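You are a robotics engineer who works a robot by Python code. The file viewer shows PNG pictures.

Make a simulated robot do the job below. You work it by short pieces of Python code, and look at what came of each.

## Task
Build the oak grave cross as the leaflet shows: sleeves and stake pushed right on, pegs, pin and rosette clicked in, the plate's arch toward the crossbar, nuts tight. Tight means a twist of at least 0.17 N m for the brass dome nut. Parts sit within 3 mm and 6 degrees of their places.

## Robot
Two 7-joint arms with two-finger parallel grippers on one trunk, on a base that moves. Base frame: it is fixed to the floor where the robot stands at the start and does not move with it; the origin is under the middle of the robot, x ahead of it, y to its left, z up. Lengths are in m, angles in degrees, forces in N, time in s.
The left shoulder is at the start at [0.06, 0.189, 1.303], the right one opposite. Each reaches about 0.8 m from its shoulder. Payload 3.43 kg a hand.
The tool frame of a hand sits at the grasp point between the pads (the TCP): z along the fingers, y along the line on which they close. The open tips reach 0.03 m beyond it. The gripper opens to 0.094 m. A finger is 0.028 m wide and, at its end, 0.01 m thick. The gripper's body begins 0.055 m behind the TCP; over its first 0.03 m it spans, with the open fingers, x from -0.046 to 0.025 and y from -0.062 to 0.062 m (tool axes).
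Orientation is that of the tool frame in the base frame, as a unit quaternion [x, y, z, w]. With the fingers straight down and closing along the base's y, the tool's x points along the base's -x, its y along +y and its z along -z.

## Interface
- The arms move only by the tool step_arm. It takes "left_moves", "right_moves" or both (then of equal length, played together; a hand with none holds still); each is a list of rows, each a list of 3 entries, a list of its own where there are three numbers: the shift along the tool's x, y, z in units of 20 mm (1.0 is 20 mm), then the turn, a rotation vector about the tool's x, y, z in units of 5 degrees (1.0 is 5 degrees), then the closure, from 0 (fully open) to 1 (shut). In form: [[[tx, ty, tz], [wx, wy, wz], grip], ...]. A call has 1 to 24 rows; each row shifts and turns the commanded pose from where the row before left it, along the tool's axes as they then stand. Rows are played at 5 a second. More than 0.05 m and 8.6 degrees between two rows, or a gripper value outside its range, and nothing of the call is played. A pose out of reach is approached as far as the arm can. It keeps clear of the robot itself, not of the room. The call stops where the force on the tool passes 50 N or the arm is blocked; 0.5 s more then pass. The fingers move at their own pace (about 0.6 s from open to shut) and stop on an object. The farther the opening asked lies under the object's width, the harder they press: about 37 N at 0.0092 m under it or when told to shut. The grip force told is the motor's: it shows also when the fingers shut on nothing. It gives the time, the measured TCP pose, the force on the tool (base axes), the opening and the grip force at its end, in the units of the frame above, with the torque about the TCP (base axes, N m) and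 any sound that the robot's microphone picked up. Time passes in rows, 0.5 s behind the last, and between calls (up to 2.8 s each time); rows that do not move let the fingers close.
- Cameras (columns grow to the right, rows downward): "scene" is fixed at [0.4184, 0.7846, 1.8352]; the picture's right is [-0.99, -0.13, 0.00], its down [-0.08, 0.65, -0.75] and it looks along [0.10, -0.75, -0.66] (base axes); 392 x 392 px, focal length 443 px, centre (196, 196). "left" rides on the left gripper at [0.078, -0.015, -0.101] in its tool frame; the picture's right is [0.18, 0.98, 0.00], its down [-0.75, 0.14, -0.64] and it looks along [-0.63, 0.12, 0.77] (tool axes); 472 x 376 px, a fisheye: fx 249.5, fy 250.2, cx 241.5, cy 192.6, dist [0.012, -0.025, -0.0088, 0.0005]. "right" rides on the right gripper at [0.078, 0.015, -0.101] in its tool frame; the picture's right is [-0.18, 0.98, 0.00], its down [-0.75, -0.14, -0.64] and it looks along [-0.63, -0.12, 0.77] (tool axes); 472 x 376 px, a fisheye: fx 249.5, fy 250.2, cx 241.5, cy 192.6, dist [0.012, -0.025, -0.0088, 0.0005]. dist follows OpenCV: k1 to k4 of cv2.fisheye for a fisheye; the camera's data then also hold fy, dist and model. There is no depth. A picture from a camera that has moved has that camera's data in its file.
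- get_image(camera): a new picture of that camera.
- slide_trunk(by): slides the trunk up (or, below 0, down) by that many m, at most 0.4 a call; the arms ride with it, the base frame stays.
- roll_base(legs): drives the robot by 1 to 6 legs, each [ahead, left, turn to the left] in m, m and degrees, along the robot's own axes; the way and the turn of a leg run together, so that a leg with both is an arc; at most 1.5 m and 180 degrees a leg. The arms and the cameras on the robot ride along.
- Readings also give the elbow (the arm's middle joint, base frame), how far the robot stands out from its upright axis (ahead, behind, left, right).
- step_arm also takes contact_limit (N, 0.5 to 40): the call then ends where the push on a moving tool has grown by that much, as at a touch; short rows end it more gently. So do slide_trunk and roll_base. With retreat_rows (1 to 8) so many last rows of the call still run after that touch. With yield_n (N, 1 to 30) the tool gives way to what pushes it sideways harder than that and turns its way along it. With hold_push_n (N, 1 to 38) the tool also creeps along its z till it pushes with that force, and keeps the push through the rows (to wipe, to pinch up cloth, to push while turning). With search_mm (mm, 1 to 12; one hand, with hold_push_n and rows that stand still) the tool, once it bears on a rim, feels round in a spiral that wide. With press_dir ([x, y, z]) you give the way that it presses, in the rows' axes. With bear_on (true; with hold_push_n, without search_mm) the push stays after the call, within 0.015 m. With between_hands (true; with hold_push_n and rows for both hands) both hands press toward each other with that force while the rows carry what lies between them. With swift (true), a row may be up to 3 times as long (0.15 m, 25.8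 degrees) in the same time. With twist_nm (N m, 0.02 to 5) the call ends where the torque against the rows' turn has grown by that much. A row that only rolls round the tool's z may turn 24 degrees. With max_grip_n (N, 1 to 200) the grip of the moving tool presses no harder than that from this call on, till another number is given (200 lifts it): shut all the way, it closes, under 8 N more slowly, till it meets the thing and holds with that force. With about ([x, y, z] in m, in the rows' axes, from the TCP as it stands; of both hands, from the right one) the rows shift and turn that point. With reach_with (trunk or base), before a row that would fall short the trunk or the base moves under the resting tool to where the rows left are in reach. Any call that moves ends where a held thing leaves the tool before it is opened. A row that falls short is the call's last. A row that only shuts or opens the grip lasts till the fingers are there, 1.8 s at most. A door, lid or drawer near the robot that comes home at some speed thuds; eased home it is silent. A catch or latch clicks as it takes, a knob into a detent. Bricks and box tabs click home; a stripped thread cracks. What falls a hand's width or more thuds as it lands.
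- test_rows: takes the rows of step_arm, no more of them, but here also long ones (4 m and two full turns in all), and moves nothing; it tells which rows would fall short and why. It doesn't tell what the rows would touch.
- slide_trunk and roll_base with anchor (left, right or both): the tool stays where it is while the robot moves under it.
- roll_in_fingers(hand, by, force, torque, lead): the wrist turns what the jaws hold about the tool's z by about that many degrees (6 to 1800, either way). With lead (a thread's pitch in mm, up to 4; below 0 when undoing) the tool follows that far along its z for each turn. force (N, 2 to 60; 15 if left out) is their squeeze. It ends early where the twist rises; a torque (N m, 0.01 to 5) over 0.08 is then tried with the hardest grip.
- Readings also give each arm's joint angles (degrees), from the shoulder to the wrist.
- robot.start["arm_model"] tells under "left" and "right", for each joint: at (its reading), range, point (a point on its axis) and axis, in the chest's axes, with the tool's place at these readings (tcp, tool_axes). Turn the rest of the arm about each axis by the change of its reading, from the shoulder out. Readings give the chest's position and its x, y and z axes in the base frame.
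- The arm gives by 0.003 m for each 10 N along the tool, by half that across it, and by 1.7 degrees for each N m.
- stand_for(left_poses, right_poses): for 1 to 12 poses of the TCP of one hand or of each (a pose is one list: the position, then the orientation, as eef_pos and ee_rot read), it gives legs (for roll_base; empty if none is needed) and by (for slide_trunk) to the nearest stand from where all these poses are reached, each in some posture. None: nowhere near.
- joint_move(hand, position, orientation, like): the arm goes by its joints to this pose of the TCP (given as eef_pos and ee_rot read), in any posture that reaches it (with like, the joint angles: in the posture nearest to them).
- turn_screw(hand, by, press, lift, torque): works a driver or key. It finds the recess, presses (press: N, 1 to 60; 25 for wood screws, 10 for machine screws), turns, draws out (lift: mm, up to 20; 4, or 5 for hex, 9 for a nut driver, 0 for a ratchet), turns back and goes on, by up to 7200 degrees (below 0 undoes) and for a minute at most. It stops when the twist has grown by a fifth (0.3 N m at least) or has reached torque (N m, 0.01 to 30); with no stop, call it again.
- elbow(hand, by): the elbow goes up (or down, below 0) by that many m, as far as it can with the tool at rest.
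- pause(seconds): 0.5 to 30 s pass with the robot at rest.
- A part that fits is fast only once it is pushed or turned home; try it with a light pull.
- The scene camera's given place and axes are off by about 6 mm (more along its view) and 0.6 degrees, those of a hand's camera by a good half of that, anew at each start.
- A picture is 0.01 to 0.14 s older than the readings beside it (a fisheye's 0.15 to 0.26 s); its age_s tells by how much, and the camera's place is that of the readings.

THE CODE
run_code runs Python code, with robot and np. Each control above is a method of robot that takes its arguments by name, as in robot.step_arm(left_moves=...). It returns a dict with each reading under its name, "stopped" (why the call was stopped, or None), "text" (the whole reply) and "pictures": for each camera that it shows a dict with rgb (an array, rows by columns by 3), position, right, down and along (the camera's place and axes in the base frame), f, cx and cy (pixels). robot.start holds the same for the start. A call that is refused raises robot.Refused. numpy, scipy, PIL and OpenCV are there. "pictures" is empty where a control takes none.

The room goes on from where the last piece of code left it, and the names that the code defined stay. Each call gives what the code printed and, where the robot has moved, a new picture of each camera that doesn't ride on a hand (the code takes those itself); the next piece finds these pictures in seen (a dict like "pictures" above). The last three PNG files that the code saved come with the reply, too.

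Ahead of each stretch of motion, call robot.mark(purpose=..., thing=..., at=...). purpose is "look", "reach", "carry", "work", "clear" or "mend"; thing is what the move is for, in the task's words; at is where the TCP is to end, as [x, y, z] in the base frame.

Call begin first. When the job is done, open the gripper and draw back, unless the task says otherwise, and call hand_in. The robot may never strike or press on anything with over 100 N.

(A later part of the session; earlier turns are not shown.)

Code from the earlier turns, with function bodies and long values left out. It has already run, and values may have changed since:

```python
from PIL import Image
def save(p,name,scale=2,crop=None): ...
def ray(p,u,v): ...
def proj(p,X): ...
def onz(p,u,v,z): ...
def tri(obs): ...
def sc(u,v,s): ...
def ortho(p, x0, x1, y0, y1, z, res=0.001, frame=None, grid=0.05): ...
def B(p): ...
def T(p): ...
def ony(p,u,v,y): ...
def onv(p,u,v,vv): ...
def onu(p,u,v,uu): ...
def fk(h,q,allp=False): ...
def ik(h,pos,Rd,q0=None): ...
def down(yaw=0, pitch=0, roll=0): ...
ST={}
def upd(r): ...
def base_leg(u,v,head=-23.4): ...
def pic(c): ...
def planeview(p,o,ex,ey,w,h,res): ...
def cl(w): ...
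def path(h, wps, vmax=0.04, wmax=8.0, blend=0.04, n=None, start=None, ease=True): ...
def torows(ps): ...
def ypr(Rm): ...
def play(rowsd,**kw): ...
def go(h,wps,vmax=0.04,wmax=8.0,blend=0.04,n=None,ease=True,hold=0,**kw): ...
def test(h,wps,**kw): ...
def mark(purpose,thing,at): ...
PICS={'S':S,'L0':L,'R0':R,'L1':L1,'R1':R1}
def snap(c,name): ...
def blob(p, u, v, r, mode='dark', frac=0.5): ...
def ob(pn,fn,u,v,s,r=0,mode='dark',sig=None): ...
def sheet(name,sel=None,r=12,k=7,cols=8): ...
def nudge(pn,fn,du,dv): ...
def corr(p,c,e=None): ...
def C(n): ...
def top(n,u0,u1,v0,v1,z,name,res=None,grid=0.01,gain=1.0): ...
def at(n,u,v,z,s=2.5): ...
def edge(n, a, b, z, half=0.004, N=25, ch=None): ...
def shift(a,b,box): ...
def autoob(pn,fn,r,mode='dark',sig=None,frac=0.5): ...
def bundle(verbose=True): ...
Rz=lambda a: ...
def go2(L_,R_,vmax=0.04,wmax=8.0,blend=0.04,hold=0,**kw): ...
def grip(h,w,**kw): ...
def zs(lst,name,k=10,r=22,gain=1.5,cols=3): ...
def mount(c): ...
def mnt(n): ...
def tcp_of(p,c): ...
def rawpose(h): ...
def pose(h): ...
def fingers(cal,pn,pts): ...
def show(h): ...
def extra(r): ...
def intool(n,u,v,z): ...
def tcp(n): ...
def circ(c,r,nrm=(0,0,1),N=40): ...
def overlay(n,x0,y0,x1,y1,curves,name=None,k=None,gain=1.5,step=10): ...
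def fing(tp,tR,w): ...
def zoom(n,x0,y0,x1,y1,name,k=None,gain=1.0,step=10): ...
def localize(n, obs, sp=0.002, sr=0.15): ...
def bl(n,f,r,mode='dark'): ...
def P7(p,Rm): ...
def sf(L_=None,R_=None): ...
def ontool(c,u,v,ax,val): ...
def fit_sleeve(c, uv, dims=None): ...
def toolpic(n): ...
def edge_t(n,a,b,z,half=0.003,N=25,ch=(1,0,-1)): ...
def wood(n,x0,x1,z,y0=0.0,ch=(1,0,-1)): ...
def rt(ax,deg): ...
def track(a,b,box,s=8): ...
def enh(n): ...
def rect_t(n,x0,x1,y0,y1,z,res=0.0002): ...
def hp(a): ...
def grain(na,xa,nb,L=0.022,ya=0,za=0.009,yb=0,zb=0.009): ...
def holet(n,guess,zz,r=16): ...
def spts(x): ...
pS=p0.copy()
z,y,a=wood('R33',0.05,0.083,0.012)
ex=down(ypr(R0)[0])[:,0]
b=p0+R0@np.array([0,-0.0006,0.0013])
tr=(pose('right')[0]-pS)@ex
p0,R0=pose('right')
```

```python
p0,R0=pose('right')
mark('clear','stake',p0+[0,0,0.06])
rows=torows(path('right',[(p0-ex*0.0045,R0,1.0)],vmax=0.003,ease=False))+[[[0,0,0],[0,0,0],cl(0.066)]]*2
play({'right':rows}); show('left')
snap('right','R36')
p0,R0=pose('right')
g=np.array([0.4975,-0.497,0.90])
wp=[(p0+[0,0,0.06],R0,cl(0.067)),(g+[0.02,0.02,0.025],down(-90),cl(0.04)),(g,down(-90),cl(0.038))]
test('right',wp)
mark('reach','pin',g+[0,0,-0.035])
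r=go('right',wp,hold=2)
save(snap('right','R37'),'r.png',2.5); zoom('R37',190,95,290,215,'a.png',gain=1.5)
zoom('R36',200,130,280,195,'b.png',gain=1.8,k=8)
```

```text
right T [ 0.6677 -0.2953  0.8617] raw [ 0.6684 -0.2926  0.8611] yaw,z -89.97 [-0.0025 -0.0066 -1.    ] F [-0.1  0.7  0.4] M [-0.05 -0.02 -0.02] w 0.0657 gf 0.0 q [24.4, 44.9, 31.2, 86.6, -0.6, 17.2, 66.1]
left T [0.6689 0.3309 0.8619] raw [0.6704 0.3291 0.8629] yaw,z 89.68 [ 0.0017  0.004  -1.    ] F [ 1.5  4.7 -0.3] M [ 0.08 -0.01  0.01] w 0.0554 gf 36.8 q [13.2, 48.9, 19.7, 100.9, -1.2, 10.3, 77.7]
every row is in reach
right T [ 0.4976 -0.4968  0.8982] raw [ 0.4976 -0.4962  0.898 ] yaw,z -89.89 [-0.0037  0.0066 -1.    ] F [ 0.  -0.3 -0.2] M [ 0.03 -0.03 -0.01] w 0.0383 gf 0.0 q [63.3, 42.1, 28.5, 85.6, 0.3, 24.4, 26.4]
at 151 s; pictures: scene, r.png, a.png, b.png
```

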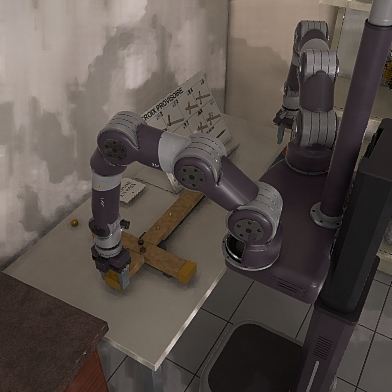

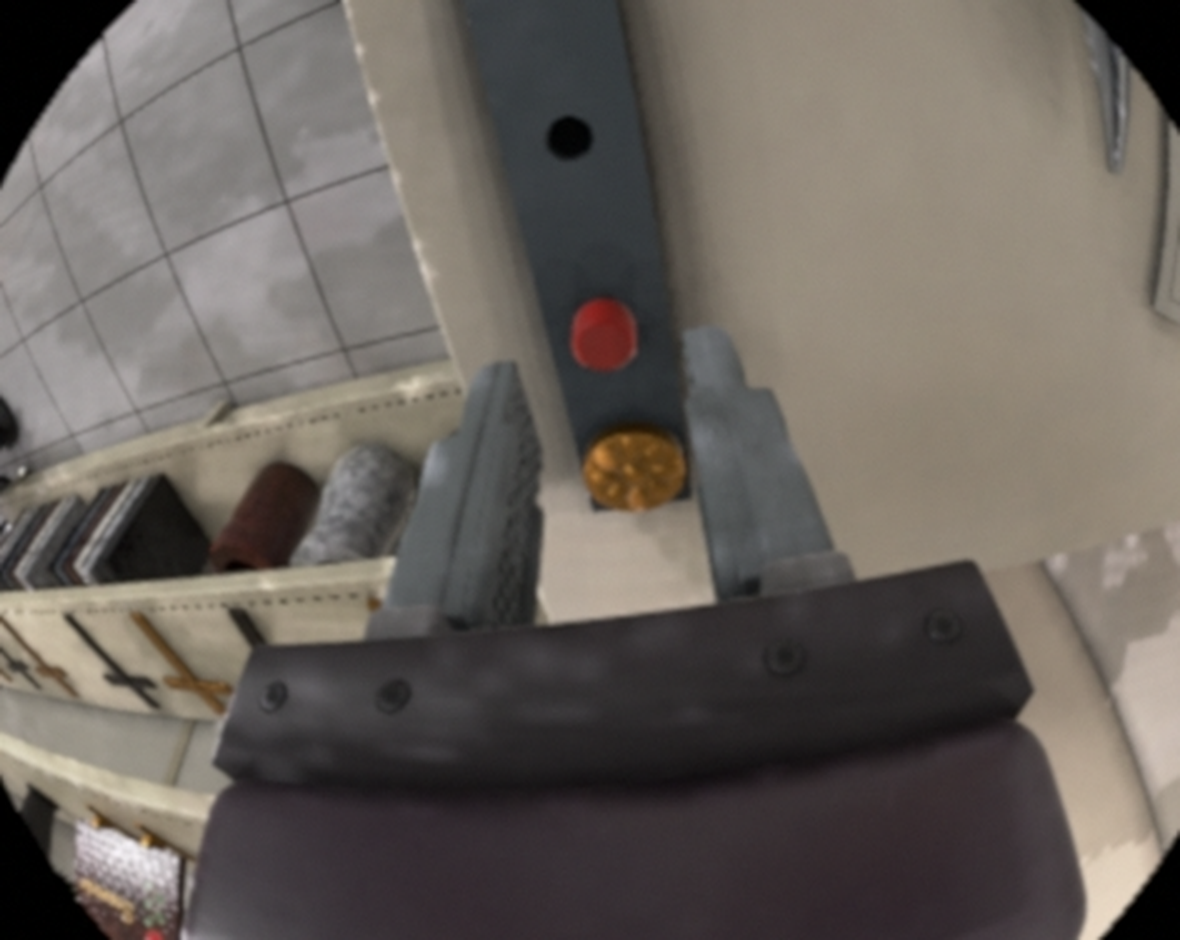

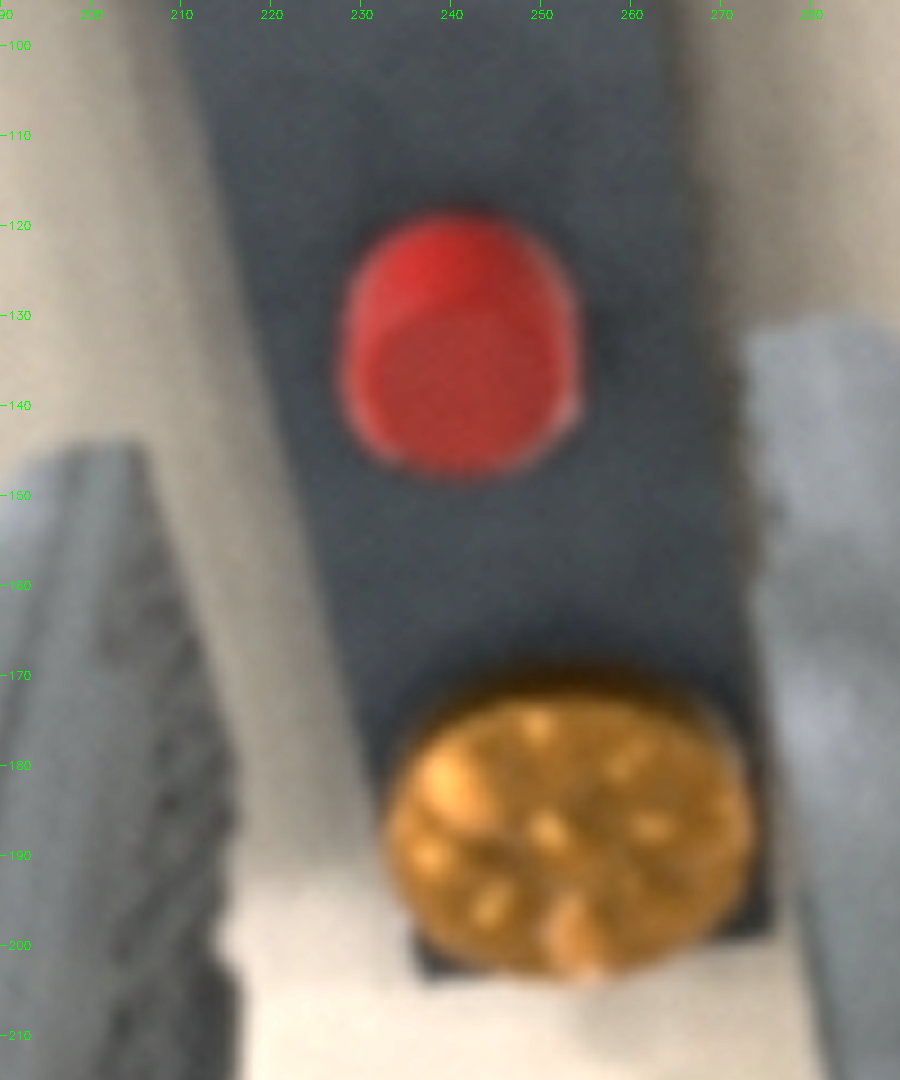

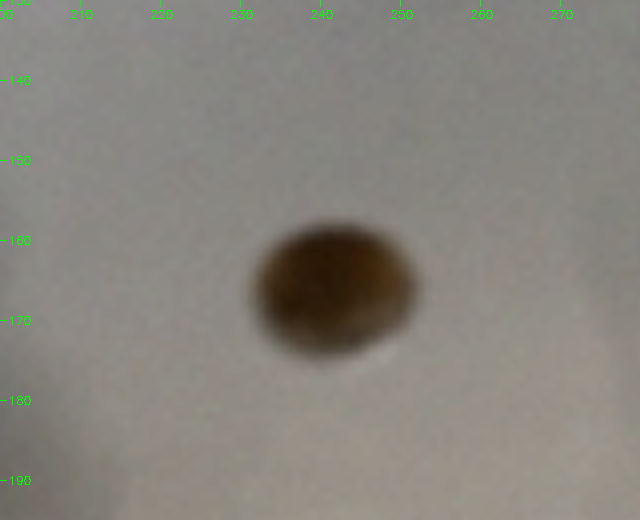

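```python
for nm,o in dict(pin=[('R2',120.3,154.8),('R3',93.5,190.5),('R37',241.3,137.7),('R1',245.6,147.6)],rose=[('R2',79.5,158.3),('R37',253.3,188),('R1',208.8,149.2),('R3',53,187)]).items():
    X,res=tri([(C(n),u,v) for n,u,v in o]); print(nm,T(X),res)
for z in (0.838,0.841,0.844): print(z,at('R37',241.3,137.7,z,1),np.linalg.norm(at('R37',228,138.5,z,1)-at('R37',254.5,136,z,1)),at('R37',240,127.3,z,1))
for z in (0.822,0.826,0.83): print(z,at('R37',239.5,118.5,z,1))
for z in (0.822,0.826,0.83): print('rose',z,at('R37',253.3,188,z,1),np.linalg.norm(at('R37',232.7,190,z,1)-at('R37',274,186,z,1)),at('R37',252,172,z,1),at('R37',252,168,z-0.005,1))
print('rack hole',at('R37',569,137,0.81),at('R37',569,137,0.815))
zoom('R3',25,155,125,215,'a.png',gain=1.7); zoom('R14',80,140,200,215,'b.png',gain=1.7)
```

```text
pin [ 0.497  -0.4972  0.8413] [[-0.3, -1.0], [-0.5, 0.9], [1.0, -0.3], [0.2, -0.1]]
rose [ 0.4963 -0.5567  0.8251] [[0.4, -0.6], [0.4, 0.4], [-0.0, -0.7], [-0.1, 1.4]]
0.838 [ 0.496  -0.4989  0.838 ] 0.018974656625377635 [ 0.4966 -0.4907  0.838 ]
0.841 [ 0.4963 -0.4974  0.841 ] 0.01861704515303138 [ 0.4969 -0.4893  0.841 ]
0.844 [ 0.4966 -0.4959  0.844 ] 0.01825943368068485 [ 0.4972 -0.4879  0.844 ]
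0.822 [ 0.4961 -0.4907  0.822 ]
0.826 [ 0.4965 -0.489   0.826 ]
0.83 [ 0.4968 -0.4873  0.83  ]
rose 0.822 [ 0.4957 -0.5587  0.822 ] 0.03754244309502547 [ 0.4974 -0.5411  0.822 ] [ 0.4976 -0.5404  0.817 ]
rose 0.826 [ 0.4961 -0.5554  0.826 ] 0.03668520329090012 [ 0.4977 -0.5383  0.826 ] [ 0.498  -0.5377  0.821 ]
rose 0.83 [ 0.4965 -0.5522  0.83  ] 0.035827963486774764 [ 0.498  -0.5355  0.83  ] [ 0.4983 -0.5349  0.825 ]
rack hole [ 0.4961 -0.4429  0.81  ] [ 0.4966 -0.4423  0.815 ]
at 151 s; pictures: a.png, b.png
```

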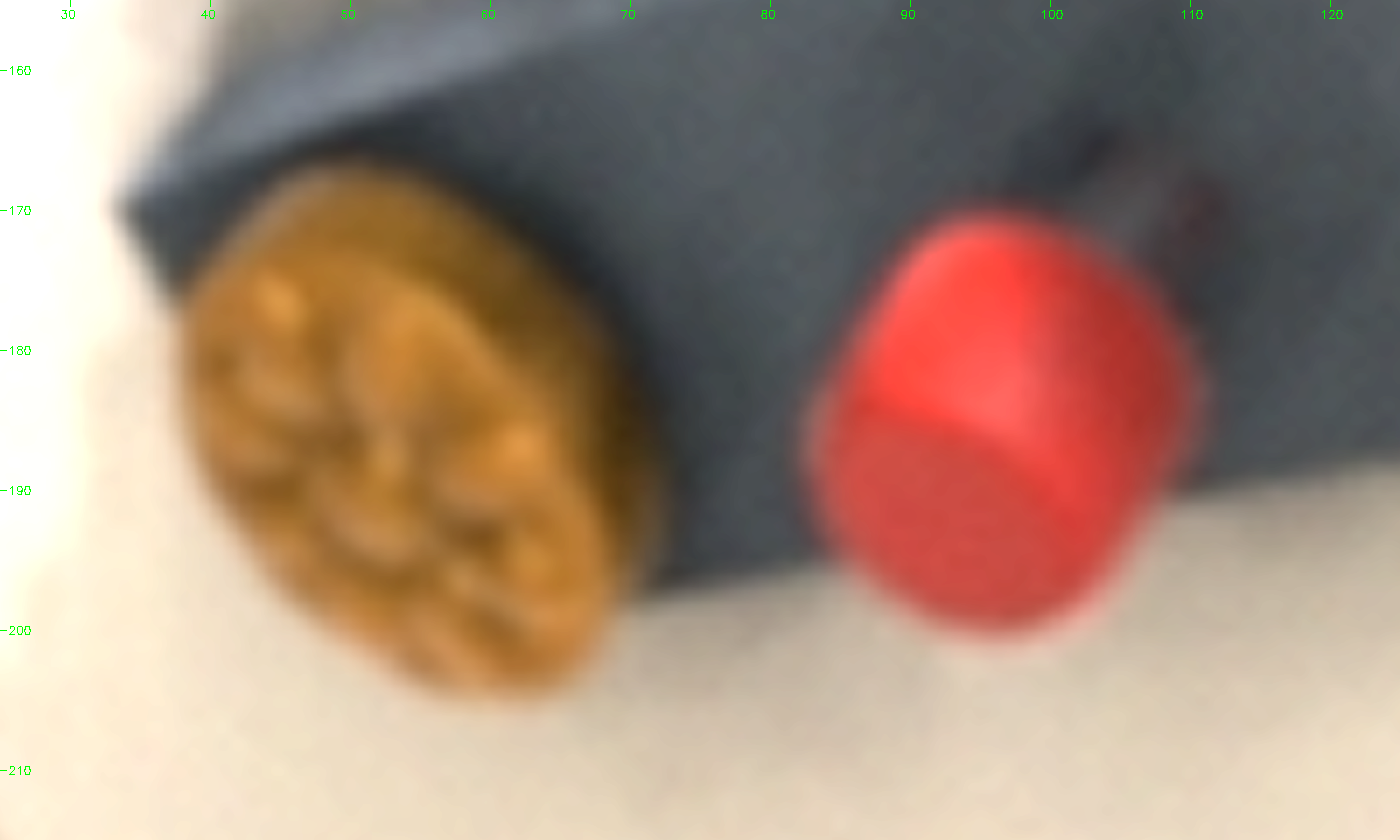

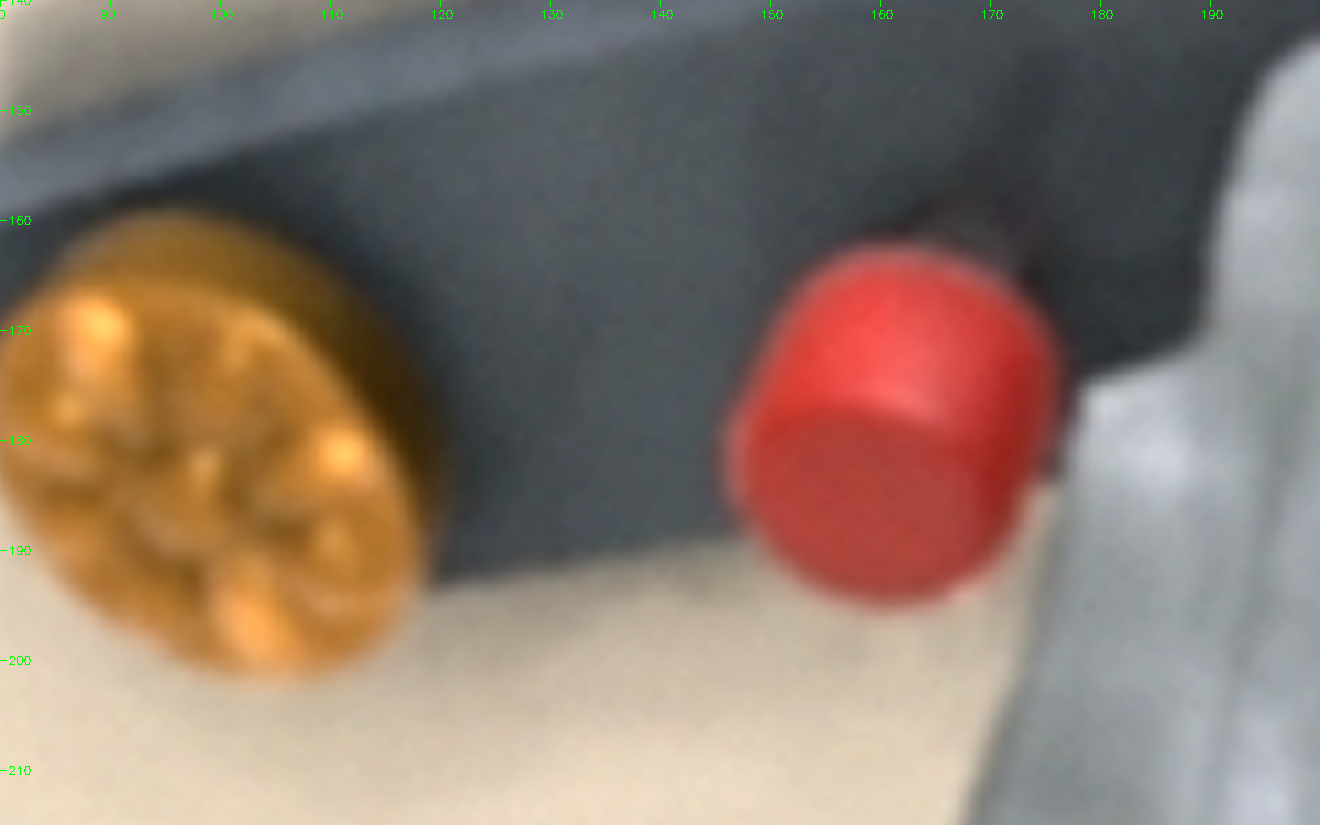

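```python
hole=at('R36',241.4,166.2,0.8545,1); print('hole',hole)
g=at('R37',241.3,137.7,0.842,1)+[0,0,0.019]; print(g)
mark('reach','pin',g)
go('right',[(g,down(-90),cl(0.034))],vmax=0.02)
grip('right',None)
snap('right','R38')
p0,R0=pose('right')
tgt=np.array([hole[0],hole[1],0.8545+0.012+0.056])
wp=[(p0+[0,0,0.06],R0,1.0),(tgt+[-0.02,-0.025,0.012],down(-90),1.0),(tgt,down(-90),1.0)]
mark('carry','pin',[hole[0],hole[1],0.889])
r=go('right',wp,vmax=0.035,blend=0.03,hold=2)
save(snap('right','R39'),'r.png',2.5); snap('scene','S5')
Image.fromarray(np.hstack([zoom(n,205,105,280,200,None,k=9,gain=1.6) for n in('R38','R39')])).save('a.png')
zoom('S5',205,135,250,180,'b.png',k=20,gain=1.5,step=5)
```

```text
hole [ 0.6683 -0.2865  0.8545]
[ 0.4964 -0.4969  0.861 ]
right T [ 0.4972 -0.4964  0.861 ] raw [ 0.497  -0.4949  0.8607] yaw,z -90.51 [ 0.006   0.0018 -1.    ] F [-0.2  0.   0. ] M [ 0.03  0.03 -0.01] w 0.034 gf 0.0 q [63.6, 47.3, 29.8, 82.5, 1.4, 20.4, 25.6]
right T [ 0.497  -0.4966  0.8611] raw [ 0.4968 -0.4951  0.861 ] yaw,z -90.51 [ 0.0052  0.0012 -1.    ] F [ 0.4 -0.4 -0.2] M [ 0.04 -0.01 -0.01] w 0.0165 gf 37.4 q [63.6, 47.3, 29.7, 82.5, 1.2, 20.4, 25.8]
right T [ 0.6675 -0.2856  0.9221] raw [ 0.6688 -0.2852  0.9222] yaw,z -89.67 [-0.0028 -0.0027 -1.    ] F [ 0.4 -0.  -0.6] M [ 0.   -0.01 -0.01] w 0.0165 gf 36.6 q [23.3, 34.6, 30.6, 92.3, -0.2, 22.4, 66.6]
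at 155 s; pictures: scene, r.png, a.png, b.png
```

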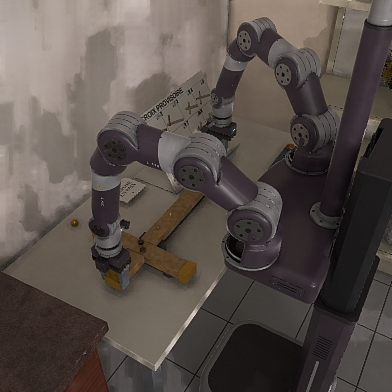

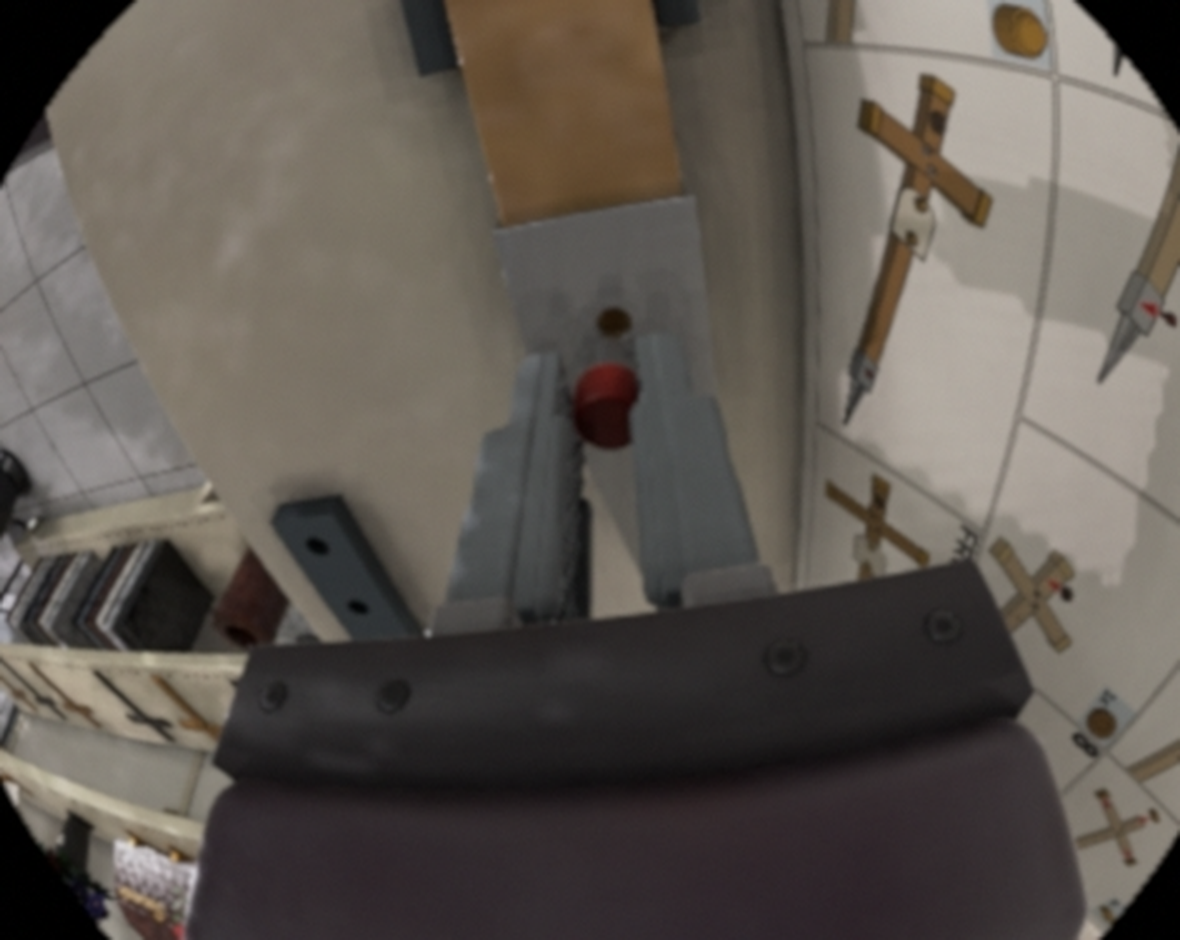

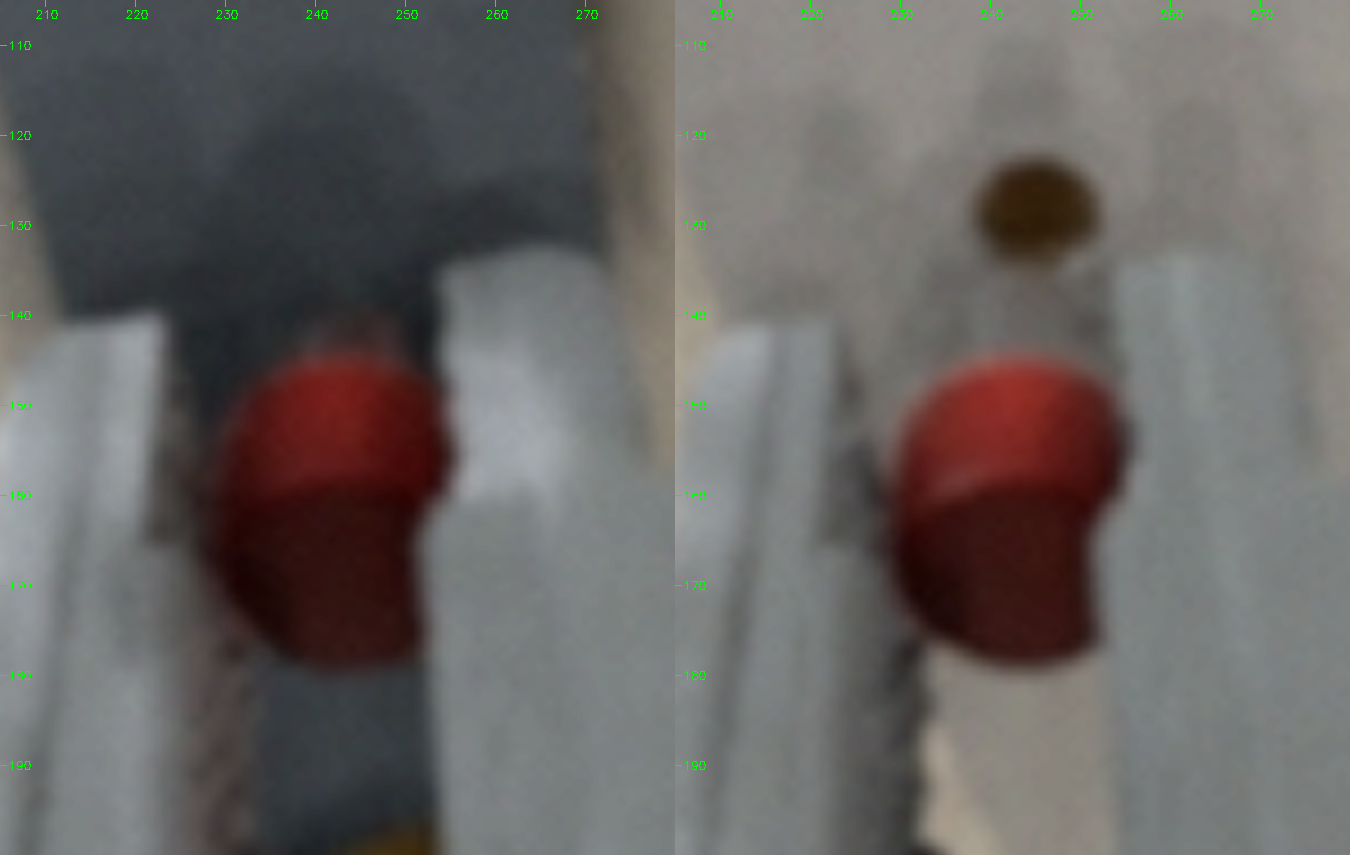

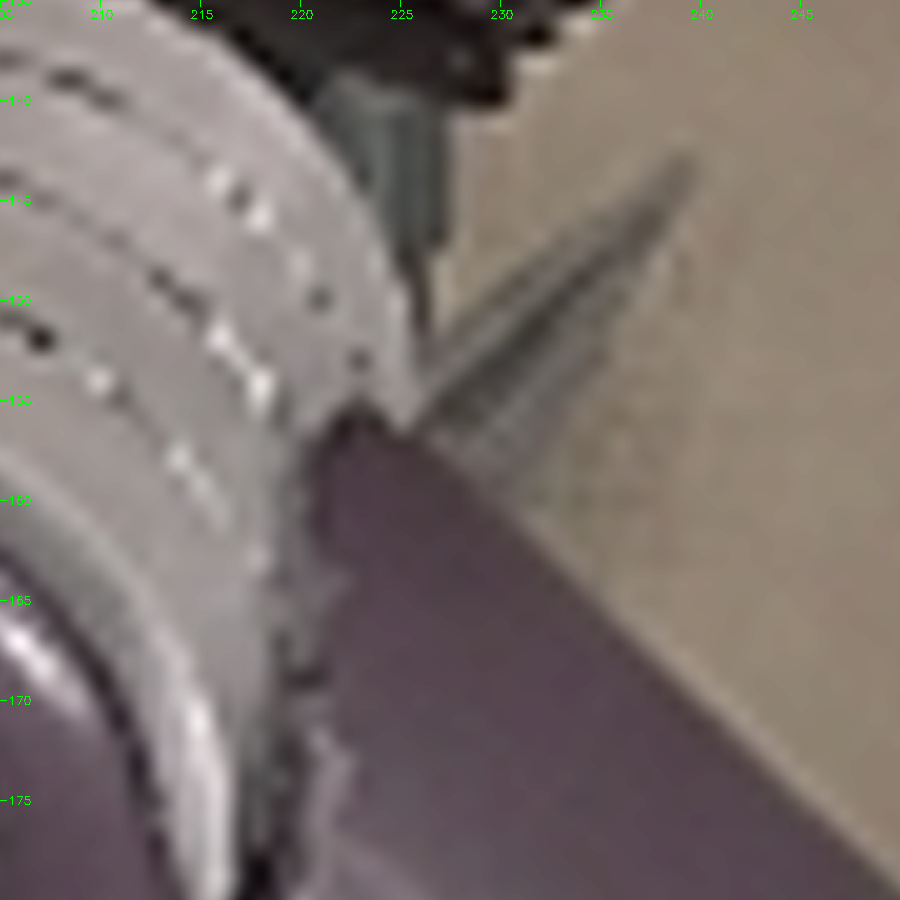

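```python
for z in (0.017,0.019,0.021): print('top',z,intool('R39',243,169,z),intool('R39',243,158.8,z),intool('R39',243.5,179.3,z))
for z in (0.033,0.035,0.037): print('under',z,intool('R39',243,144,z))
for z in (0.05,0.055,0.06): print('shaft',z,intool('R39',238,140,z),intool('R39',250,139,z),intool('R39',244,134,z), intool('R38',244,139.3,z))
u,v=blob(PICS['R39'],245,128.5,10); print(u,v)
zt=wood('R39',0.045,0.075,0.069)[0]
for z in (zt-0.002,0.0676): print('hole',z,intool('R39',u,v,z))
print(at('R39',u,v,0.8545,1),pose('right'))
im=zoom('R39',225,115,265,155,None,k=24,gain=1.0,step=5); im=np.clip((im.astype(float)-55)*5,0,255).astype(np.uint8); Image.fromarray(im).save('a.png')
```

```text
top 0.017 [ 0.0001 -0.0001  0.017 ] [0.0068 0.0012 0.017 ] [-0.0071 -0.0011  0.017 ]
top 0.019 [-0.0012 -0.0003  0.019 ] [0.0056 0.001  0.019 ] [-0.0086 -0.0014  0.019 ]
top 0.021 [-0.0026 -0.0005  0.021 ] [0.0043 0.0007 0.021 ] [-0.0101 -0.0016  0.021 ]
under 0.033 [0.0071 0.0014 0.033 ]
under 0.035 [0.006  0.0012 0.035 ]
under 0.037 [0.0049 0.001  0.037 ]
shaft 0.05 [ 0.0015 -0.003   0.05  ] [0.0007 0.0051 0.05  ] [0.0052 0.0018 0.05  ] [0.0012 0.0011 0.05  ]
shaft 0.055 [-0.0012 -0.0035  0.055 ] [-0.0019  0.0048  0.055 ] [0.0027 0.0014 0.055 ] [-0.0014  0.0007  0.055 ]
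shaft 0.06 [-0.0038 -0.0041  0.06  ] [-0.0046  0.0045  0.06  ] [0.0002 0.001  0.06  ] [-0.004   0.0002  0.06  ]
245.00567377268536 128.8152662483599
top z 0.0705  y at x0 0.0023  angle about tool z -0.10  widths 0.0500 0.0500 0.04 0.11
hole 0.06846695695767024 [0.     0.0018 0.0685]
hole 0.0676 [0.0004 0.0019 0.0676]
[ 0.6692 -0.2853  0.8545] (array([ 0.6675, -0.2856,  0.9221]), array([[-0.0058,  1.    , -0.0028],
       [ 1.    ,  0.0058, -0.0027],
       [-0.0027, -0.0028, -1.    ]]))
at 155 s; pictures: a.png
```

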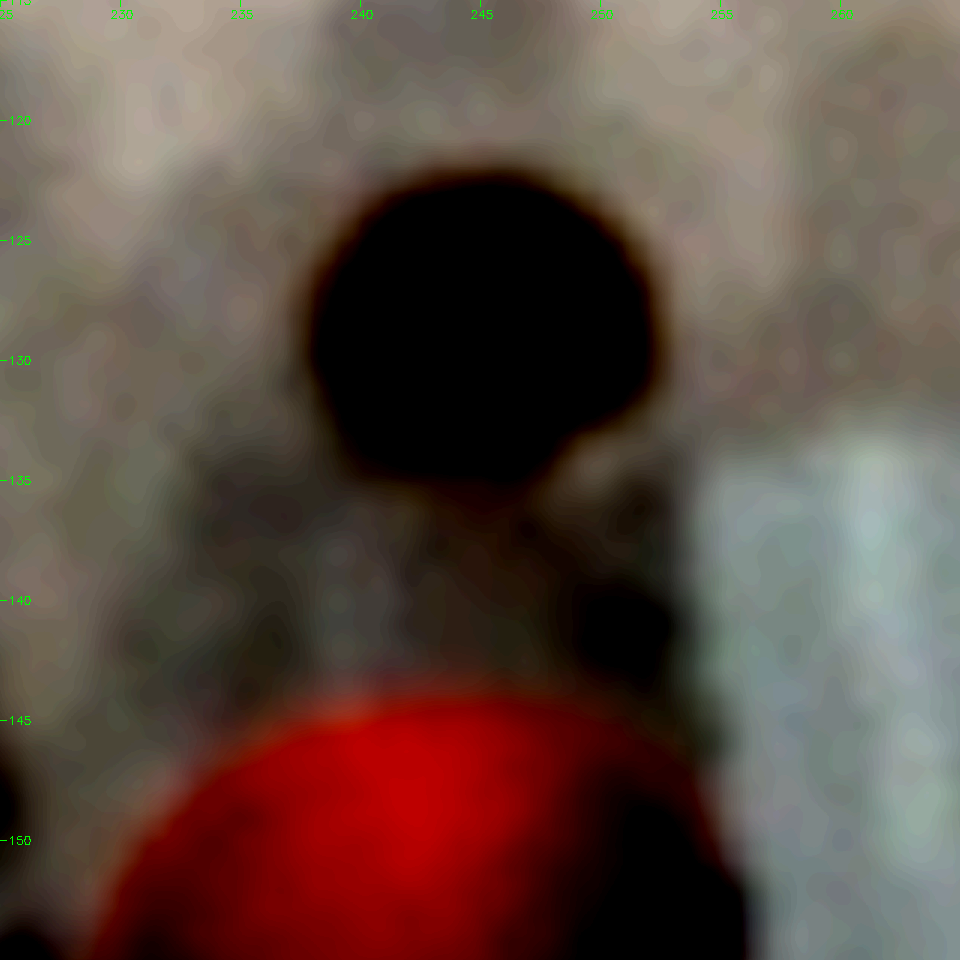

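```python
p0,R0=pose('right'); pP=p0.copy()
d=R0@np.array([0.0013,0.0014,0]); d[2]=0
mark('work','pin',p0+d+[0,0,-0.033])
r=go('right',[(p0+d+[0,0,-0.005],R0,1.0),(p0+d+[0,0,-0.034],R0,1.0)],vmax=0.003,blend=0.001,ease=False,contact_limit=6)
print('down',pP[2]-pose('right')[0][2]); show('left')
snap('right','R40'); zoom('R40',205,105,280,200,'a.png',k=10,gain=1.6)
```

```text
>> stopped in row 11 (right hand): the force on the tool changed by as much as was asked; the commanded pose now lies on the row's line, as far along as the tool got | stopped in row 11 (right hand): the force on the tool changed by as much as was asked; the commanded pose now lies on the row's line, as far along as the tool got
right T [ 0.6696 -0.2837  0.8956] raw [ 0.6698 -0.2824  0.8962] yaw,z -89.7 [-0.002  -0.0014 -1.    ] F [ 0.1  0.7 -2.7] M [0.09 0.02 0.01] w 0.0165 gf 37.3 q [23.0, 38.5, 31.6, 89.9, 0.1, 19.9, 66.6]
down 0.026412722493362573
left T [0.6689 0.3307 0.8618] raw [0.6705 0.329  0.8628] yaw,z 89.67 [-0.0001  0.0026 -1.    ] F [-0.5  2.3  0. ] M [0.02 0.02 0.01] w 0.0554 gf 37.0 q [13.2, 48.9, 19.7, 100.8, -0.8, 10.5, 77.2]
at 158 s; pictures: scene, a.png
```

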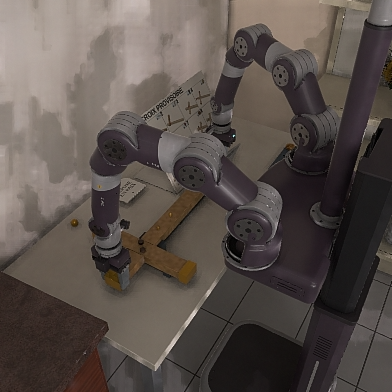

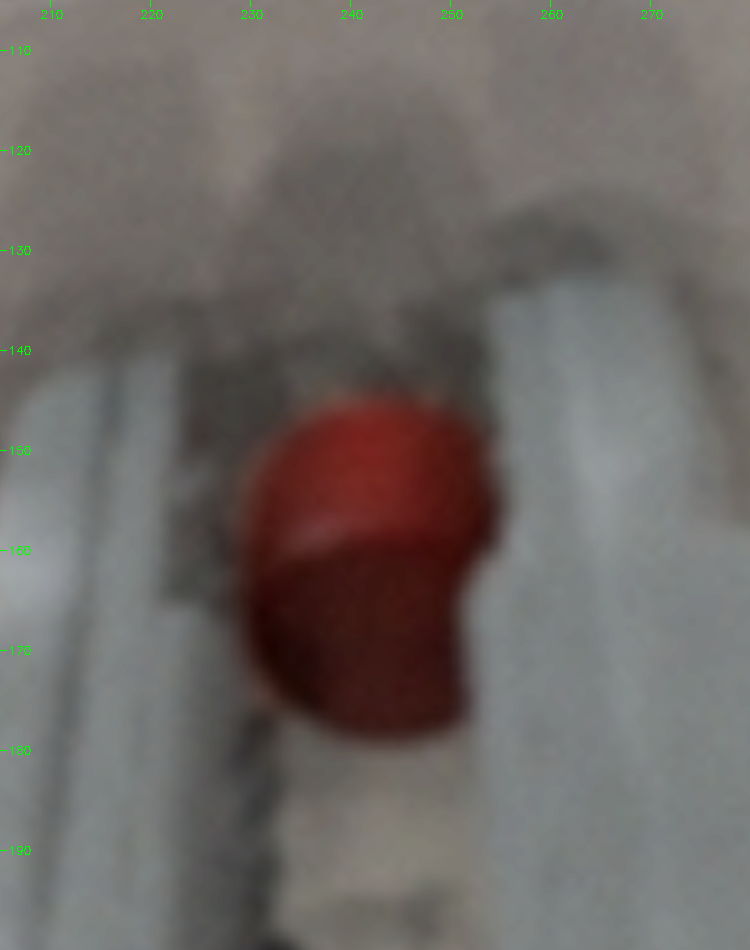

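```python
p0,R0=pose('right')
r=go('right',[(p0+[0,0,-0.018],R0,1.0)],vmax=0.003,ease=False,contact_limit=28)
print('down',pP[2]-pose('right')[0][2]); show('left')
snap('right','R41'); zoom('R41',205,105,280,200,'a.png',k=8,gain=1.6)
```

```text
>> None | heard: snap
right T [ 0.6697 -0.2847  0.8859] raw [ 0.6716 -0.2826  0.8867] yaw,z -89.71 [ 0.0021 -0.0024 -1.    ] F [-0.2  3.8 18. ] M [ 0.12  0.05 -0.01] w 0.0165 gf 36.7 q [23.1, 40.3, 31.9, 88.6, 0.2, 19.0, 66.4]
down 0.036201492845732486
left T [0.6693 0.332  0.8624] raw [0.6704 0.3294 0.8629] yaw,z 89.71 [ 0.0014  0.0012 -1.    ] F [ 3.1 -0.5 -0.5] M [0.02 0.02 0.04] w 0.0554 gf 36.9 q [13.1, 49.1, 19.6, 100.5, -0.6, 10.6, 77.2]
at 159 s; pictures: scene, a.png
```

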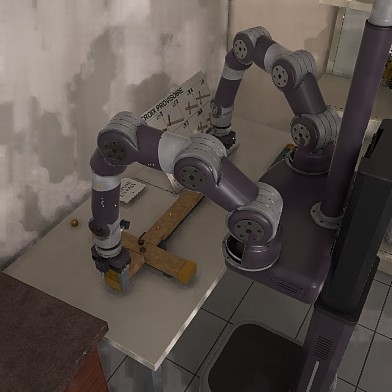

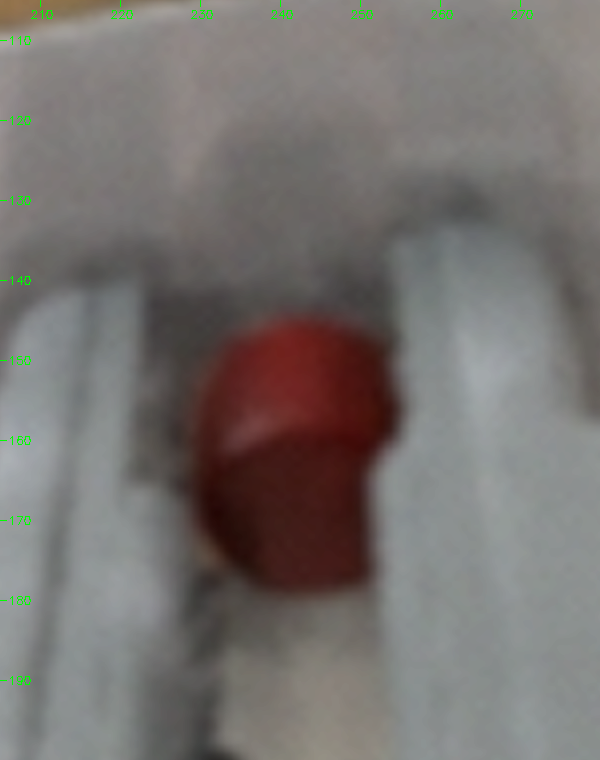

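```python
p0,R0=pose('right')
mark('work','pin',p0+[0,0,0.003])
r=go('right',[(p0+[0,0,0.012],R0,1.0)],vmax=0.004,ease=False,hold=2)
print(T(ST['right_mean force'])); show('left')
snap('right','R42')
print('stake edge',track('R41','R42',(185,95,285,125)),'rack',track('R41','R42',(95,195,150,235)))
```

```text
right T [ 0.6681 -0.285   0.8887] raw [ 0.669  -0.2831  0.8874] yaw,z -89.7 [-0.001  -0.0015 -1.    ] F [ 0.3  1.1 -7.7] M [ 0.04 -0.02  0.02] w 0.0162 gf 37.3 q [23.1, 39.4, 32.0, 89.4, -0.1, 19.1, 66.6]
[ 0.1376  1.1928 -7.09  ]
left T [0.6707 0.3311 0.8622] raw [0.6707 0.3293 0.8603] yaw,z 89.56 [ 0.      0.0034 -1.    ] F [ 0.3  2.2 -2.6] M [-0.    0.01 -0.05] w 0.0554 gf 37.0 q [13.2, 48.9, 19.7, 100.8, -0.7, 10.4, 77.0]
stake edge (0.0, -0.25, 0.985) rack (1.25, -1.25, 0.999)
at 160 s; pictures: scene
```

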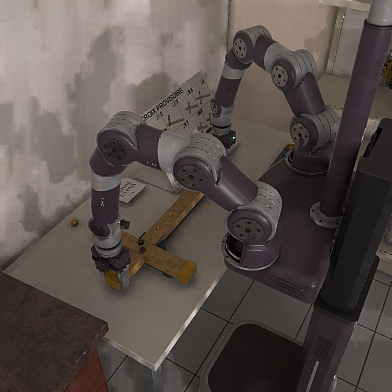

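```python
ims=[top(n,0.83,0.98,-0.095,0.055,0.8185,None,res=0.00025,gain=1.1)[:600,:600] for n in('L6','L7','L26','R28')]
Image.fromarray(np.vstack([np.hstack(ims[:2]),np.hstack(ims[2:])])).save('a.png')
zoom('S',100,165,160,215,'b.png',gain=1.5,step=5)
Image.fromarray(np.hstack([zoom('L2',215,215,305,260,None,k=7,gain=1.2),zoom('L24',0,95,75,215,None,k=7,gain=1.3)[:315]])).save('c.png')
zoom('L24',0,95,240,245,'c.png',gain=1.3)
```

```text
at 160 s; pictures: a.png, b.png, c.png
```

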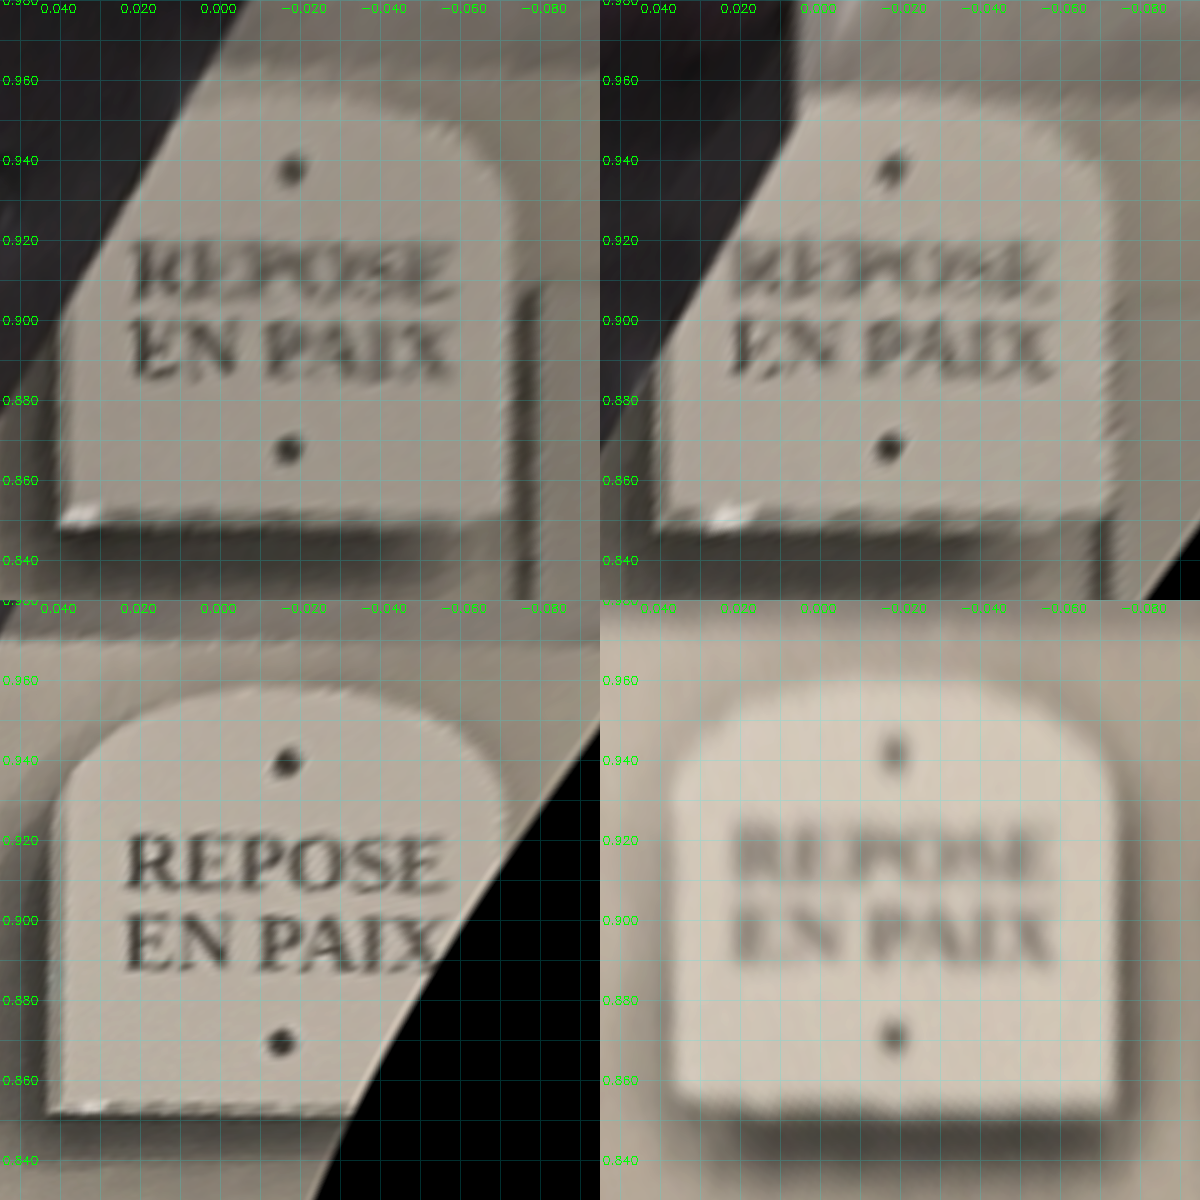

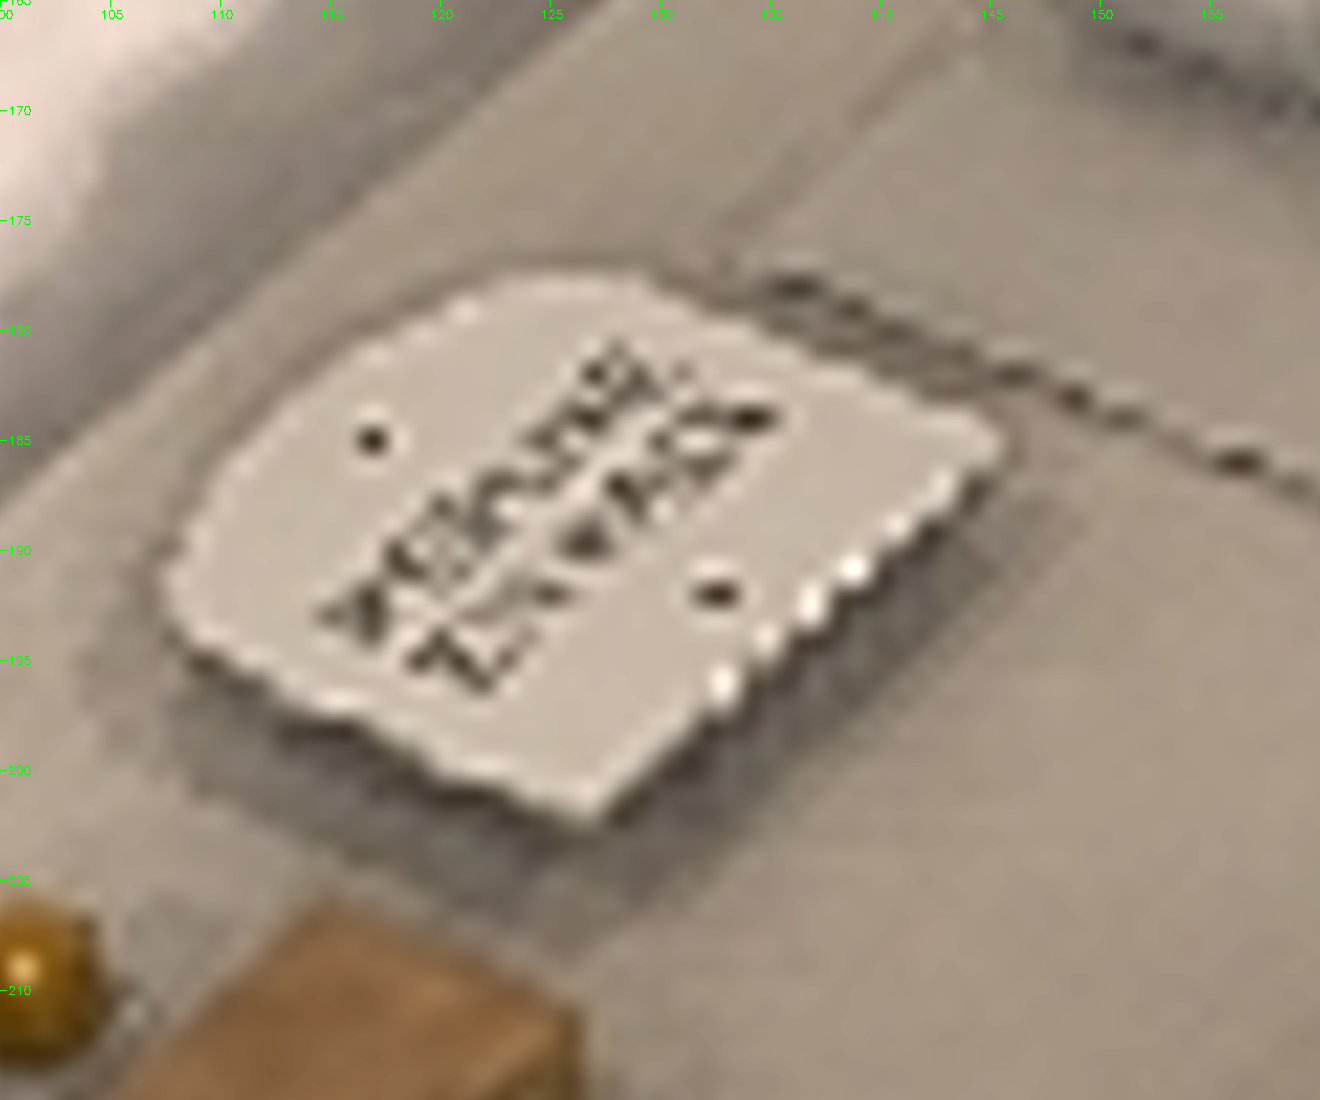

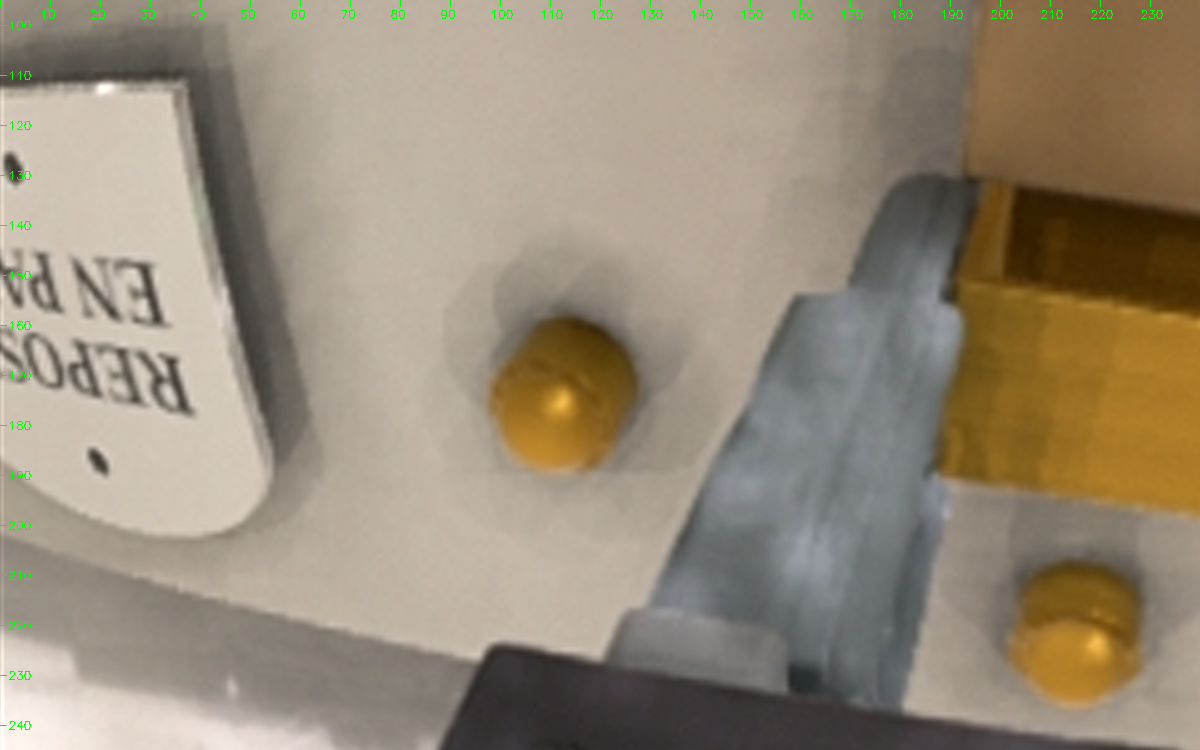

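```python
p0,R0=pose('right')
mark('clear','pin',p0+[0,0,0.05])
rows=torows(path('right',[(p0+[0,0,-0.0035],R0,1.0)],vmax=0.004,ease=False))+[[[0,0,0],[0,0,0],cl(0.026)]]*2
play({'right':rows,'left':[[[0,0,0],[0,0,0],1.0]]+[[[0,0,0],[0,0,0],cl(0.066)]]*2})
snap('left','L37')
z2=wood('L37',0.02,0.045,0.01)[0]; print('rosette hole',holet('L37',[0.056,0,z2],z2))
p0,R0=pose('right'); pl,Rl=pose('left')
g=np.array([0.4962,-0.556,0.885])
Rw=[(p0+[0,0,0.045],R0,cl(0.03)),(g+[0.02,0.03,0.035],down(-90),cl(0.054)),(g,down(-90),cl(0.054))]
Lw=[(pl+[0,0,0.07],Rl,cl(0.067)),(np.array([0.83,0.355,0.99]),down(30),cl(0.05))]
test('right',Rw); test('left',Lw)
mark('reach','rosette',g+[0,0,-0.035])
r=go2(Lw,Rw,hold=2)
save(snap('left','L38'),'l.png',2.5); snap('right','R43'); zoom('R43',190,95,290,185,'a.png',gain=1.5)
```

```text
right T [ 0.6677 -0.2839  0.886 ] raw [ 0.6691 -0.2821  0.8861] yaw,z -89.63 [-0.0034 -0.001  -1.    ] F [0.1 0.4 0.6] M [-0.02  0.01  0.01] w 0.0264 gf 0.0 q [23.0, 39.8, 32.0, 89.1, -0.1, 19.1, 66.8]
left T [0.6703 0.33   0.8626] raw [0.6704 0.3299 0.8633] yaw,z 89.59 [-0.0006  0.0025 -1.    ] F [-0.   0.3  0.1] M [-0.    0.03  0.02] w 0.0665 gf 0.0 q [13.2, 49.0, 19.6, 100.7, -0.8, 10.7, 77.2]
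top z 0.0112  y at x0 -0.0012  angle about tool z 0.19  widths 0.0499 0.0501 0.09 0.1
rosette hole [ 0.0559 -0.001   0.0112]
every row is in reach
every row is in reach
left T [0.8294 0.3562 0.991 ] raw [0.8296 0.3542 0.9902] yaw,z 30.28 [-0.0009  0.0053 -1.    ] F [ 1.2 -0.2 -0.7] M [-0.01  0.03  0.  ] w 0.0505 gf 0.1 q [12.0, 58.4, 0.8, 68.1, -0.2, 52.7, 18.4]
right T [ 0.4972 -0.5562  0.8852] raw [ 0.4975 -0.5539  0.8854] yaw,z -90.32 [ 0.0057 -0.0013 -1.    ] F [-0.7 -0.5 -0.3] M [-0.02  0.01 -0.01] w 0.0536 gf 0.0 q [66.7, 51.4, 24.1, 72.9, 0.7, 31.3, 22.9]
at 167 s; pictures: scene, l.png, a.png
```

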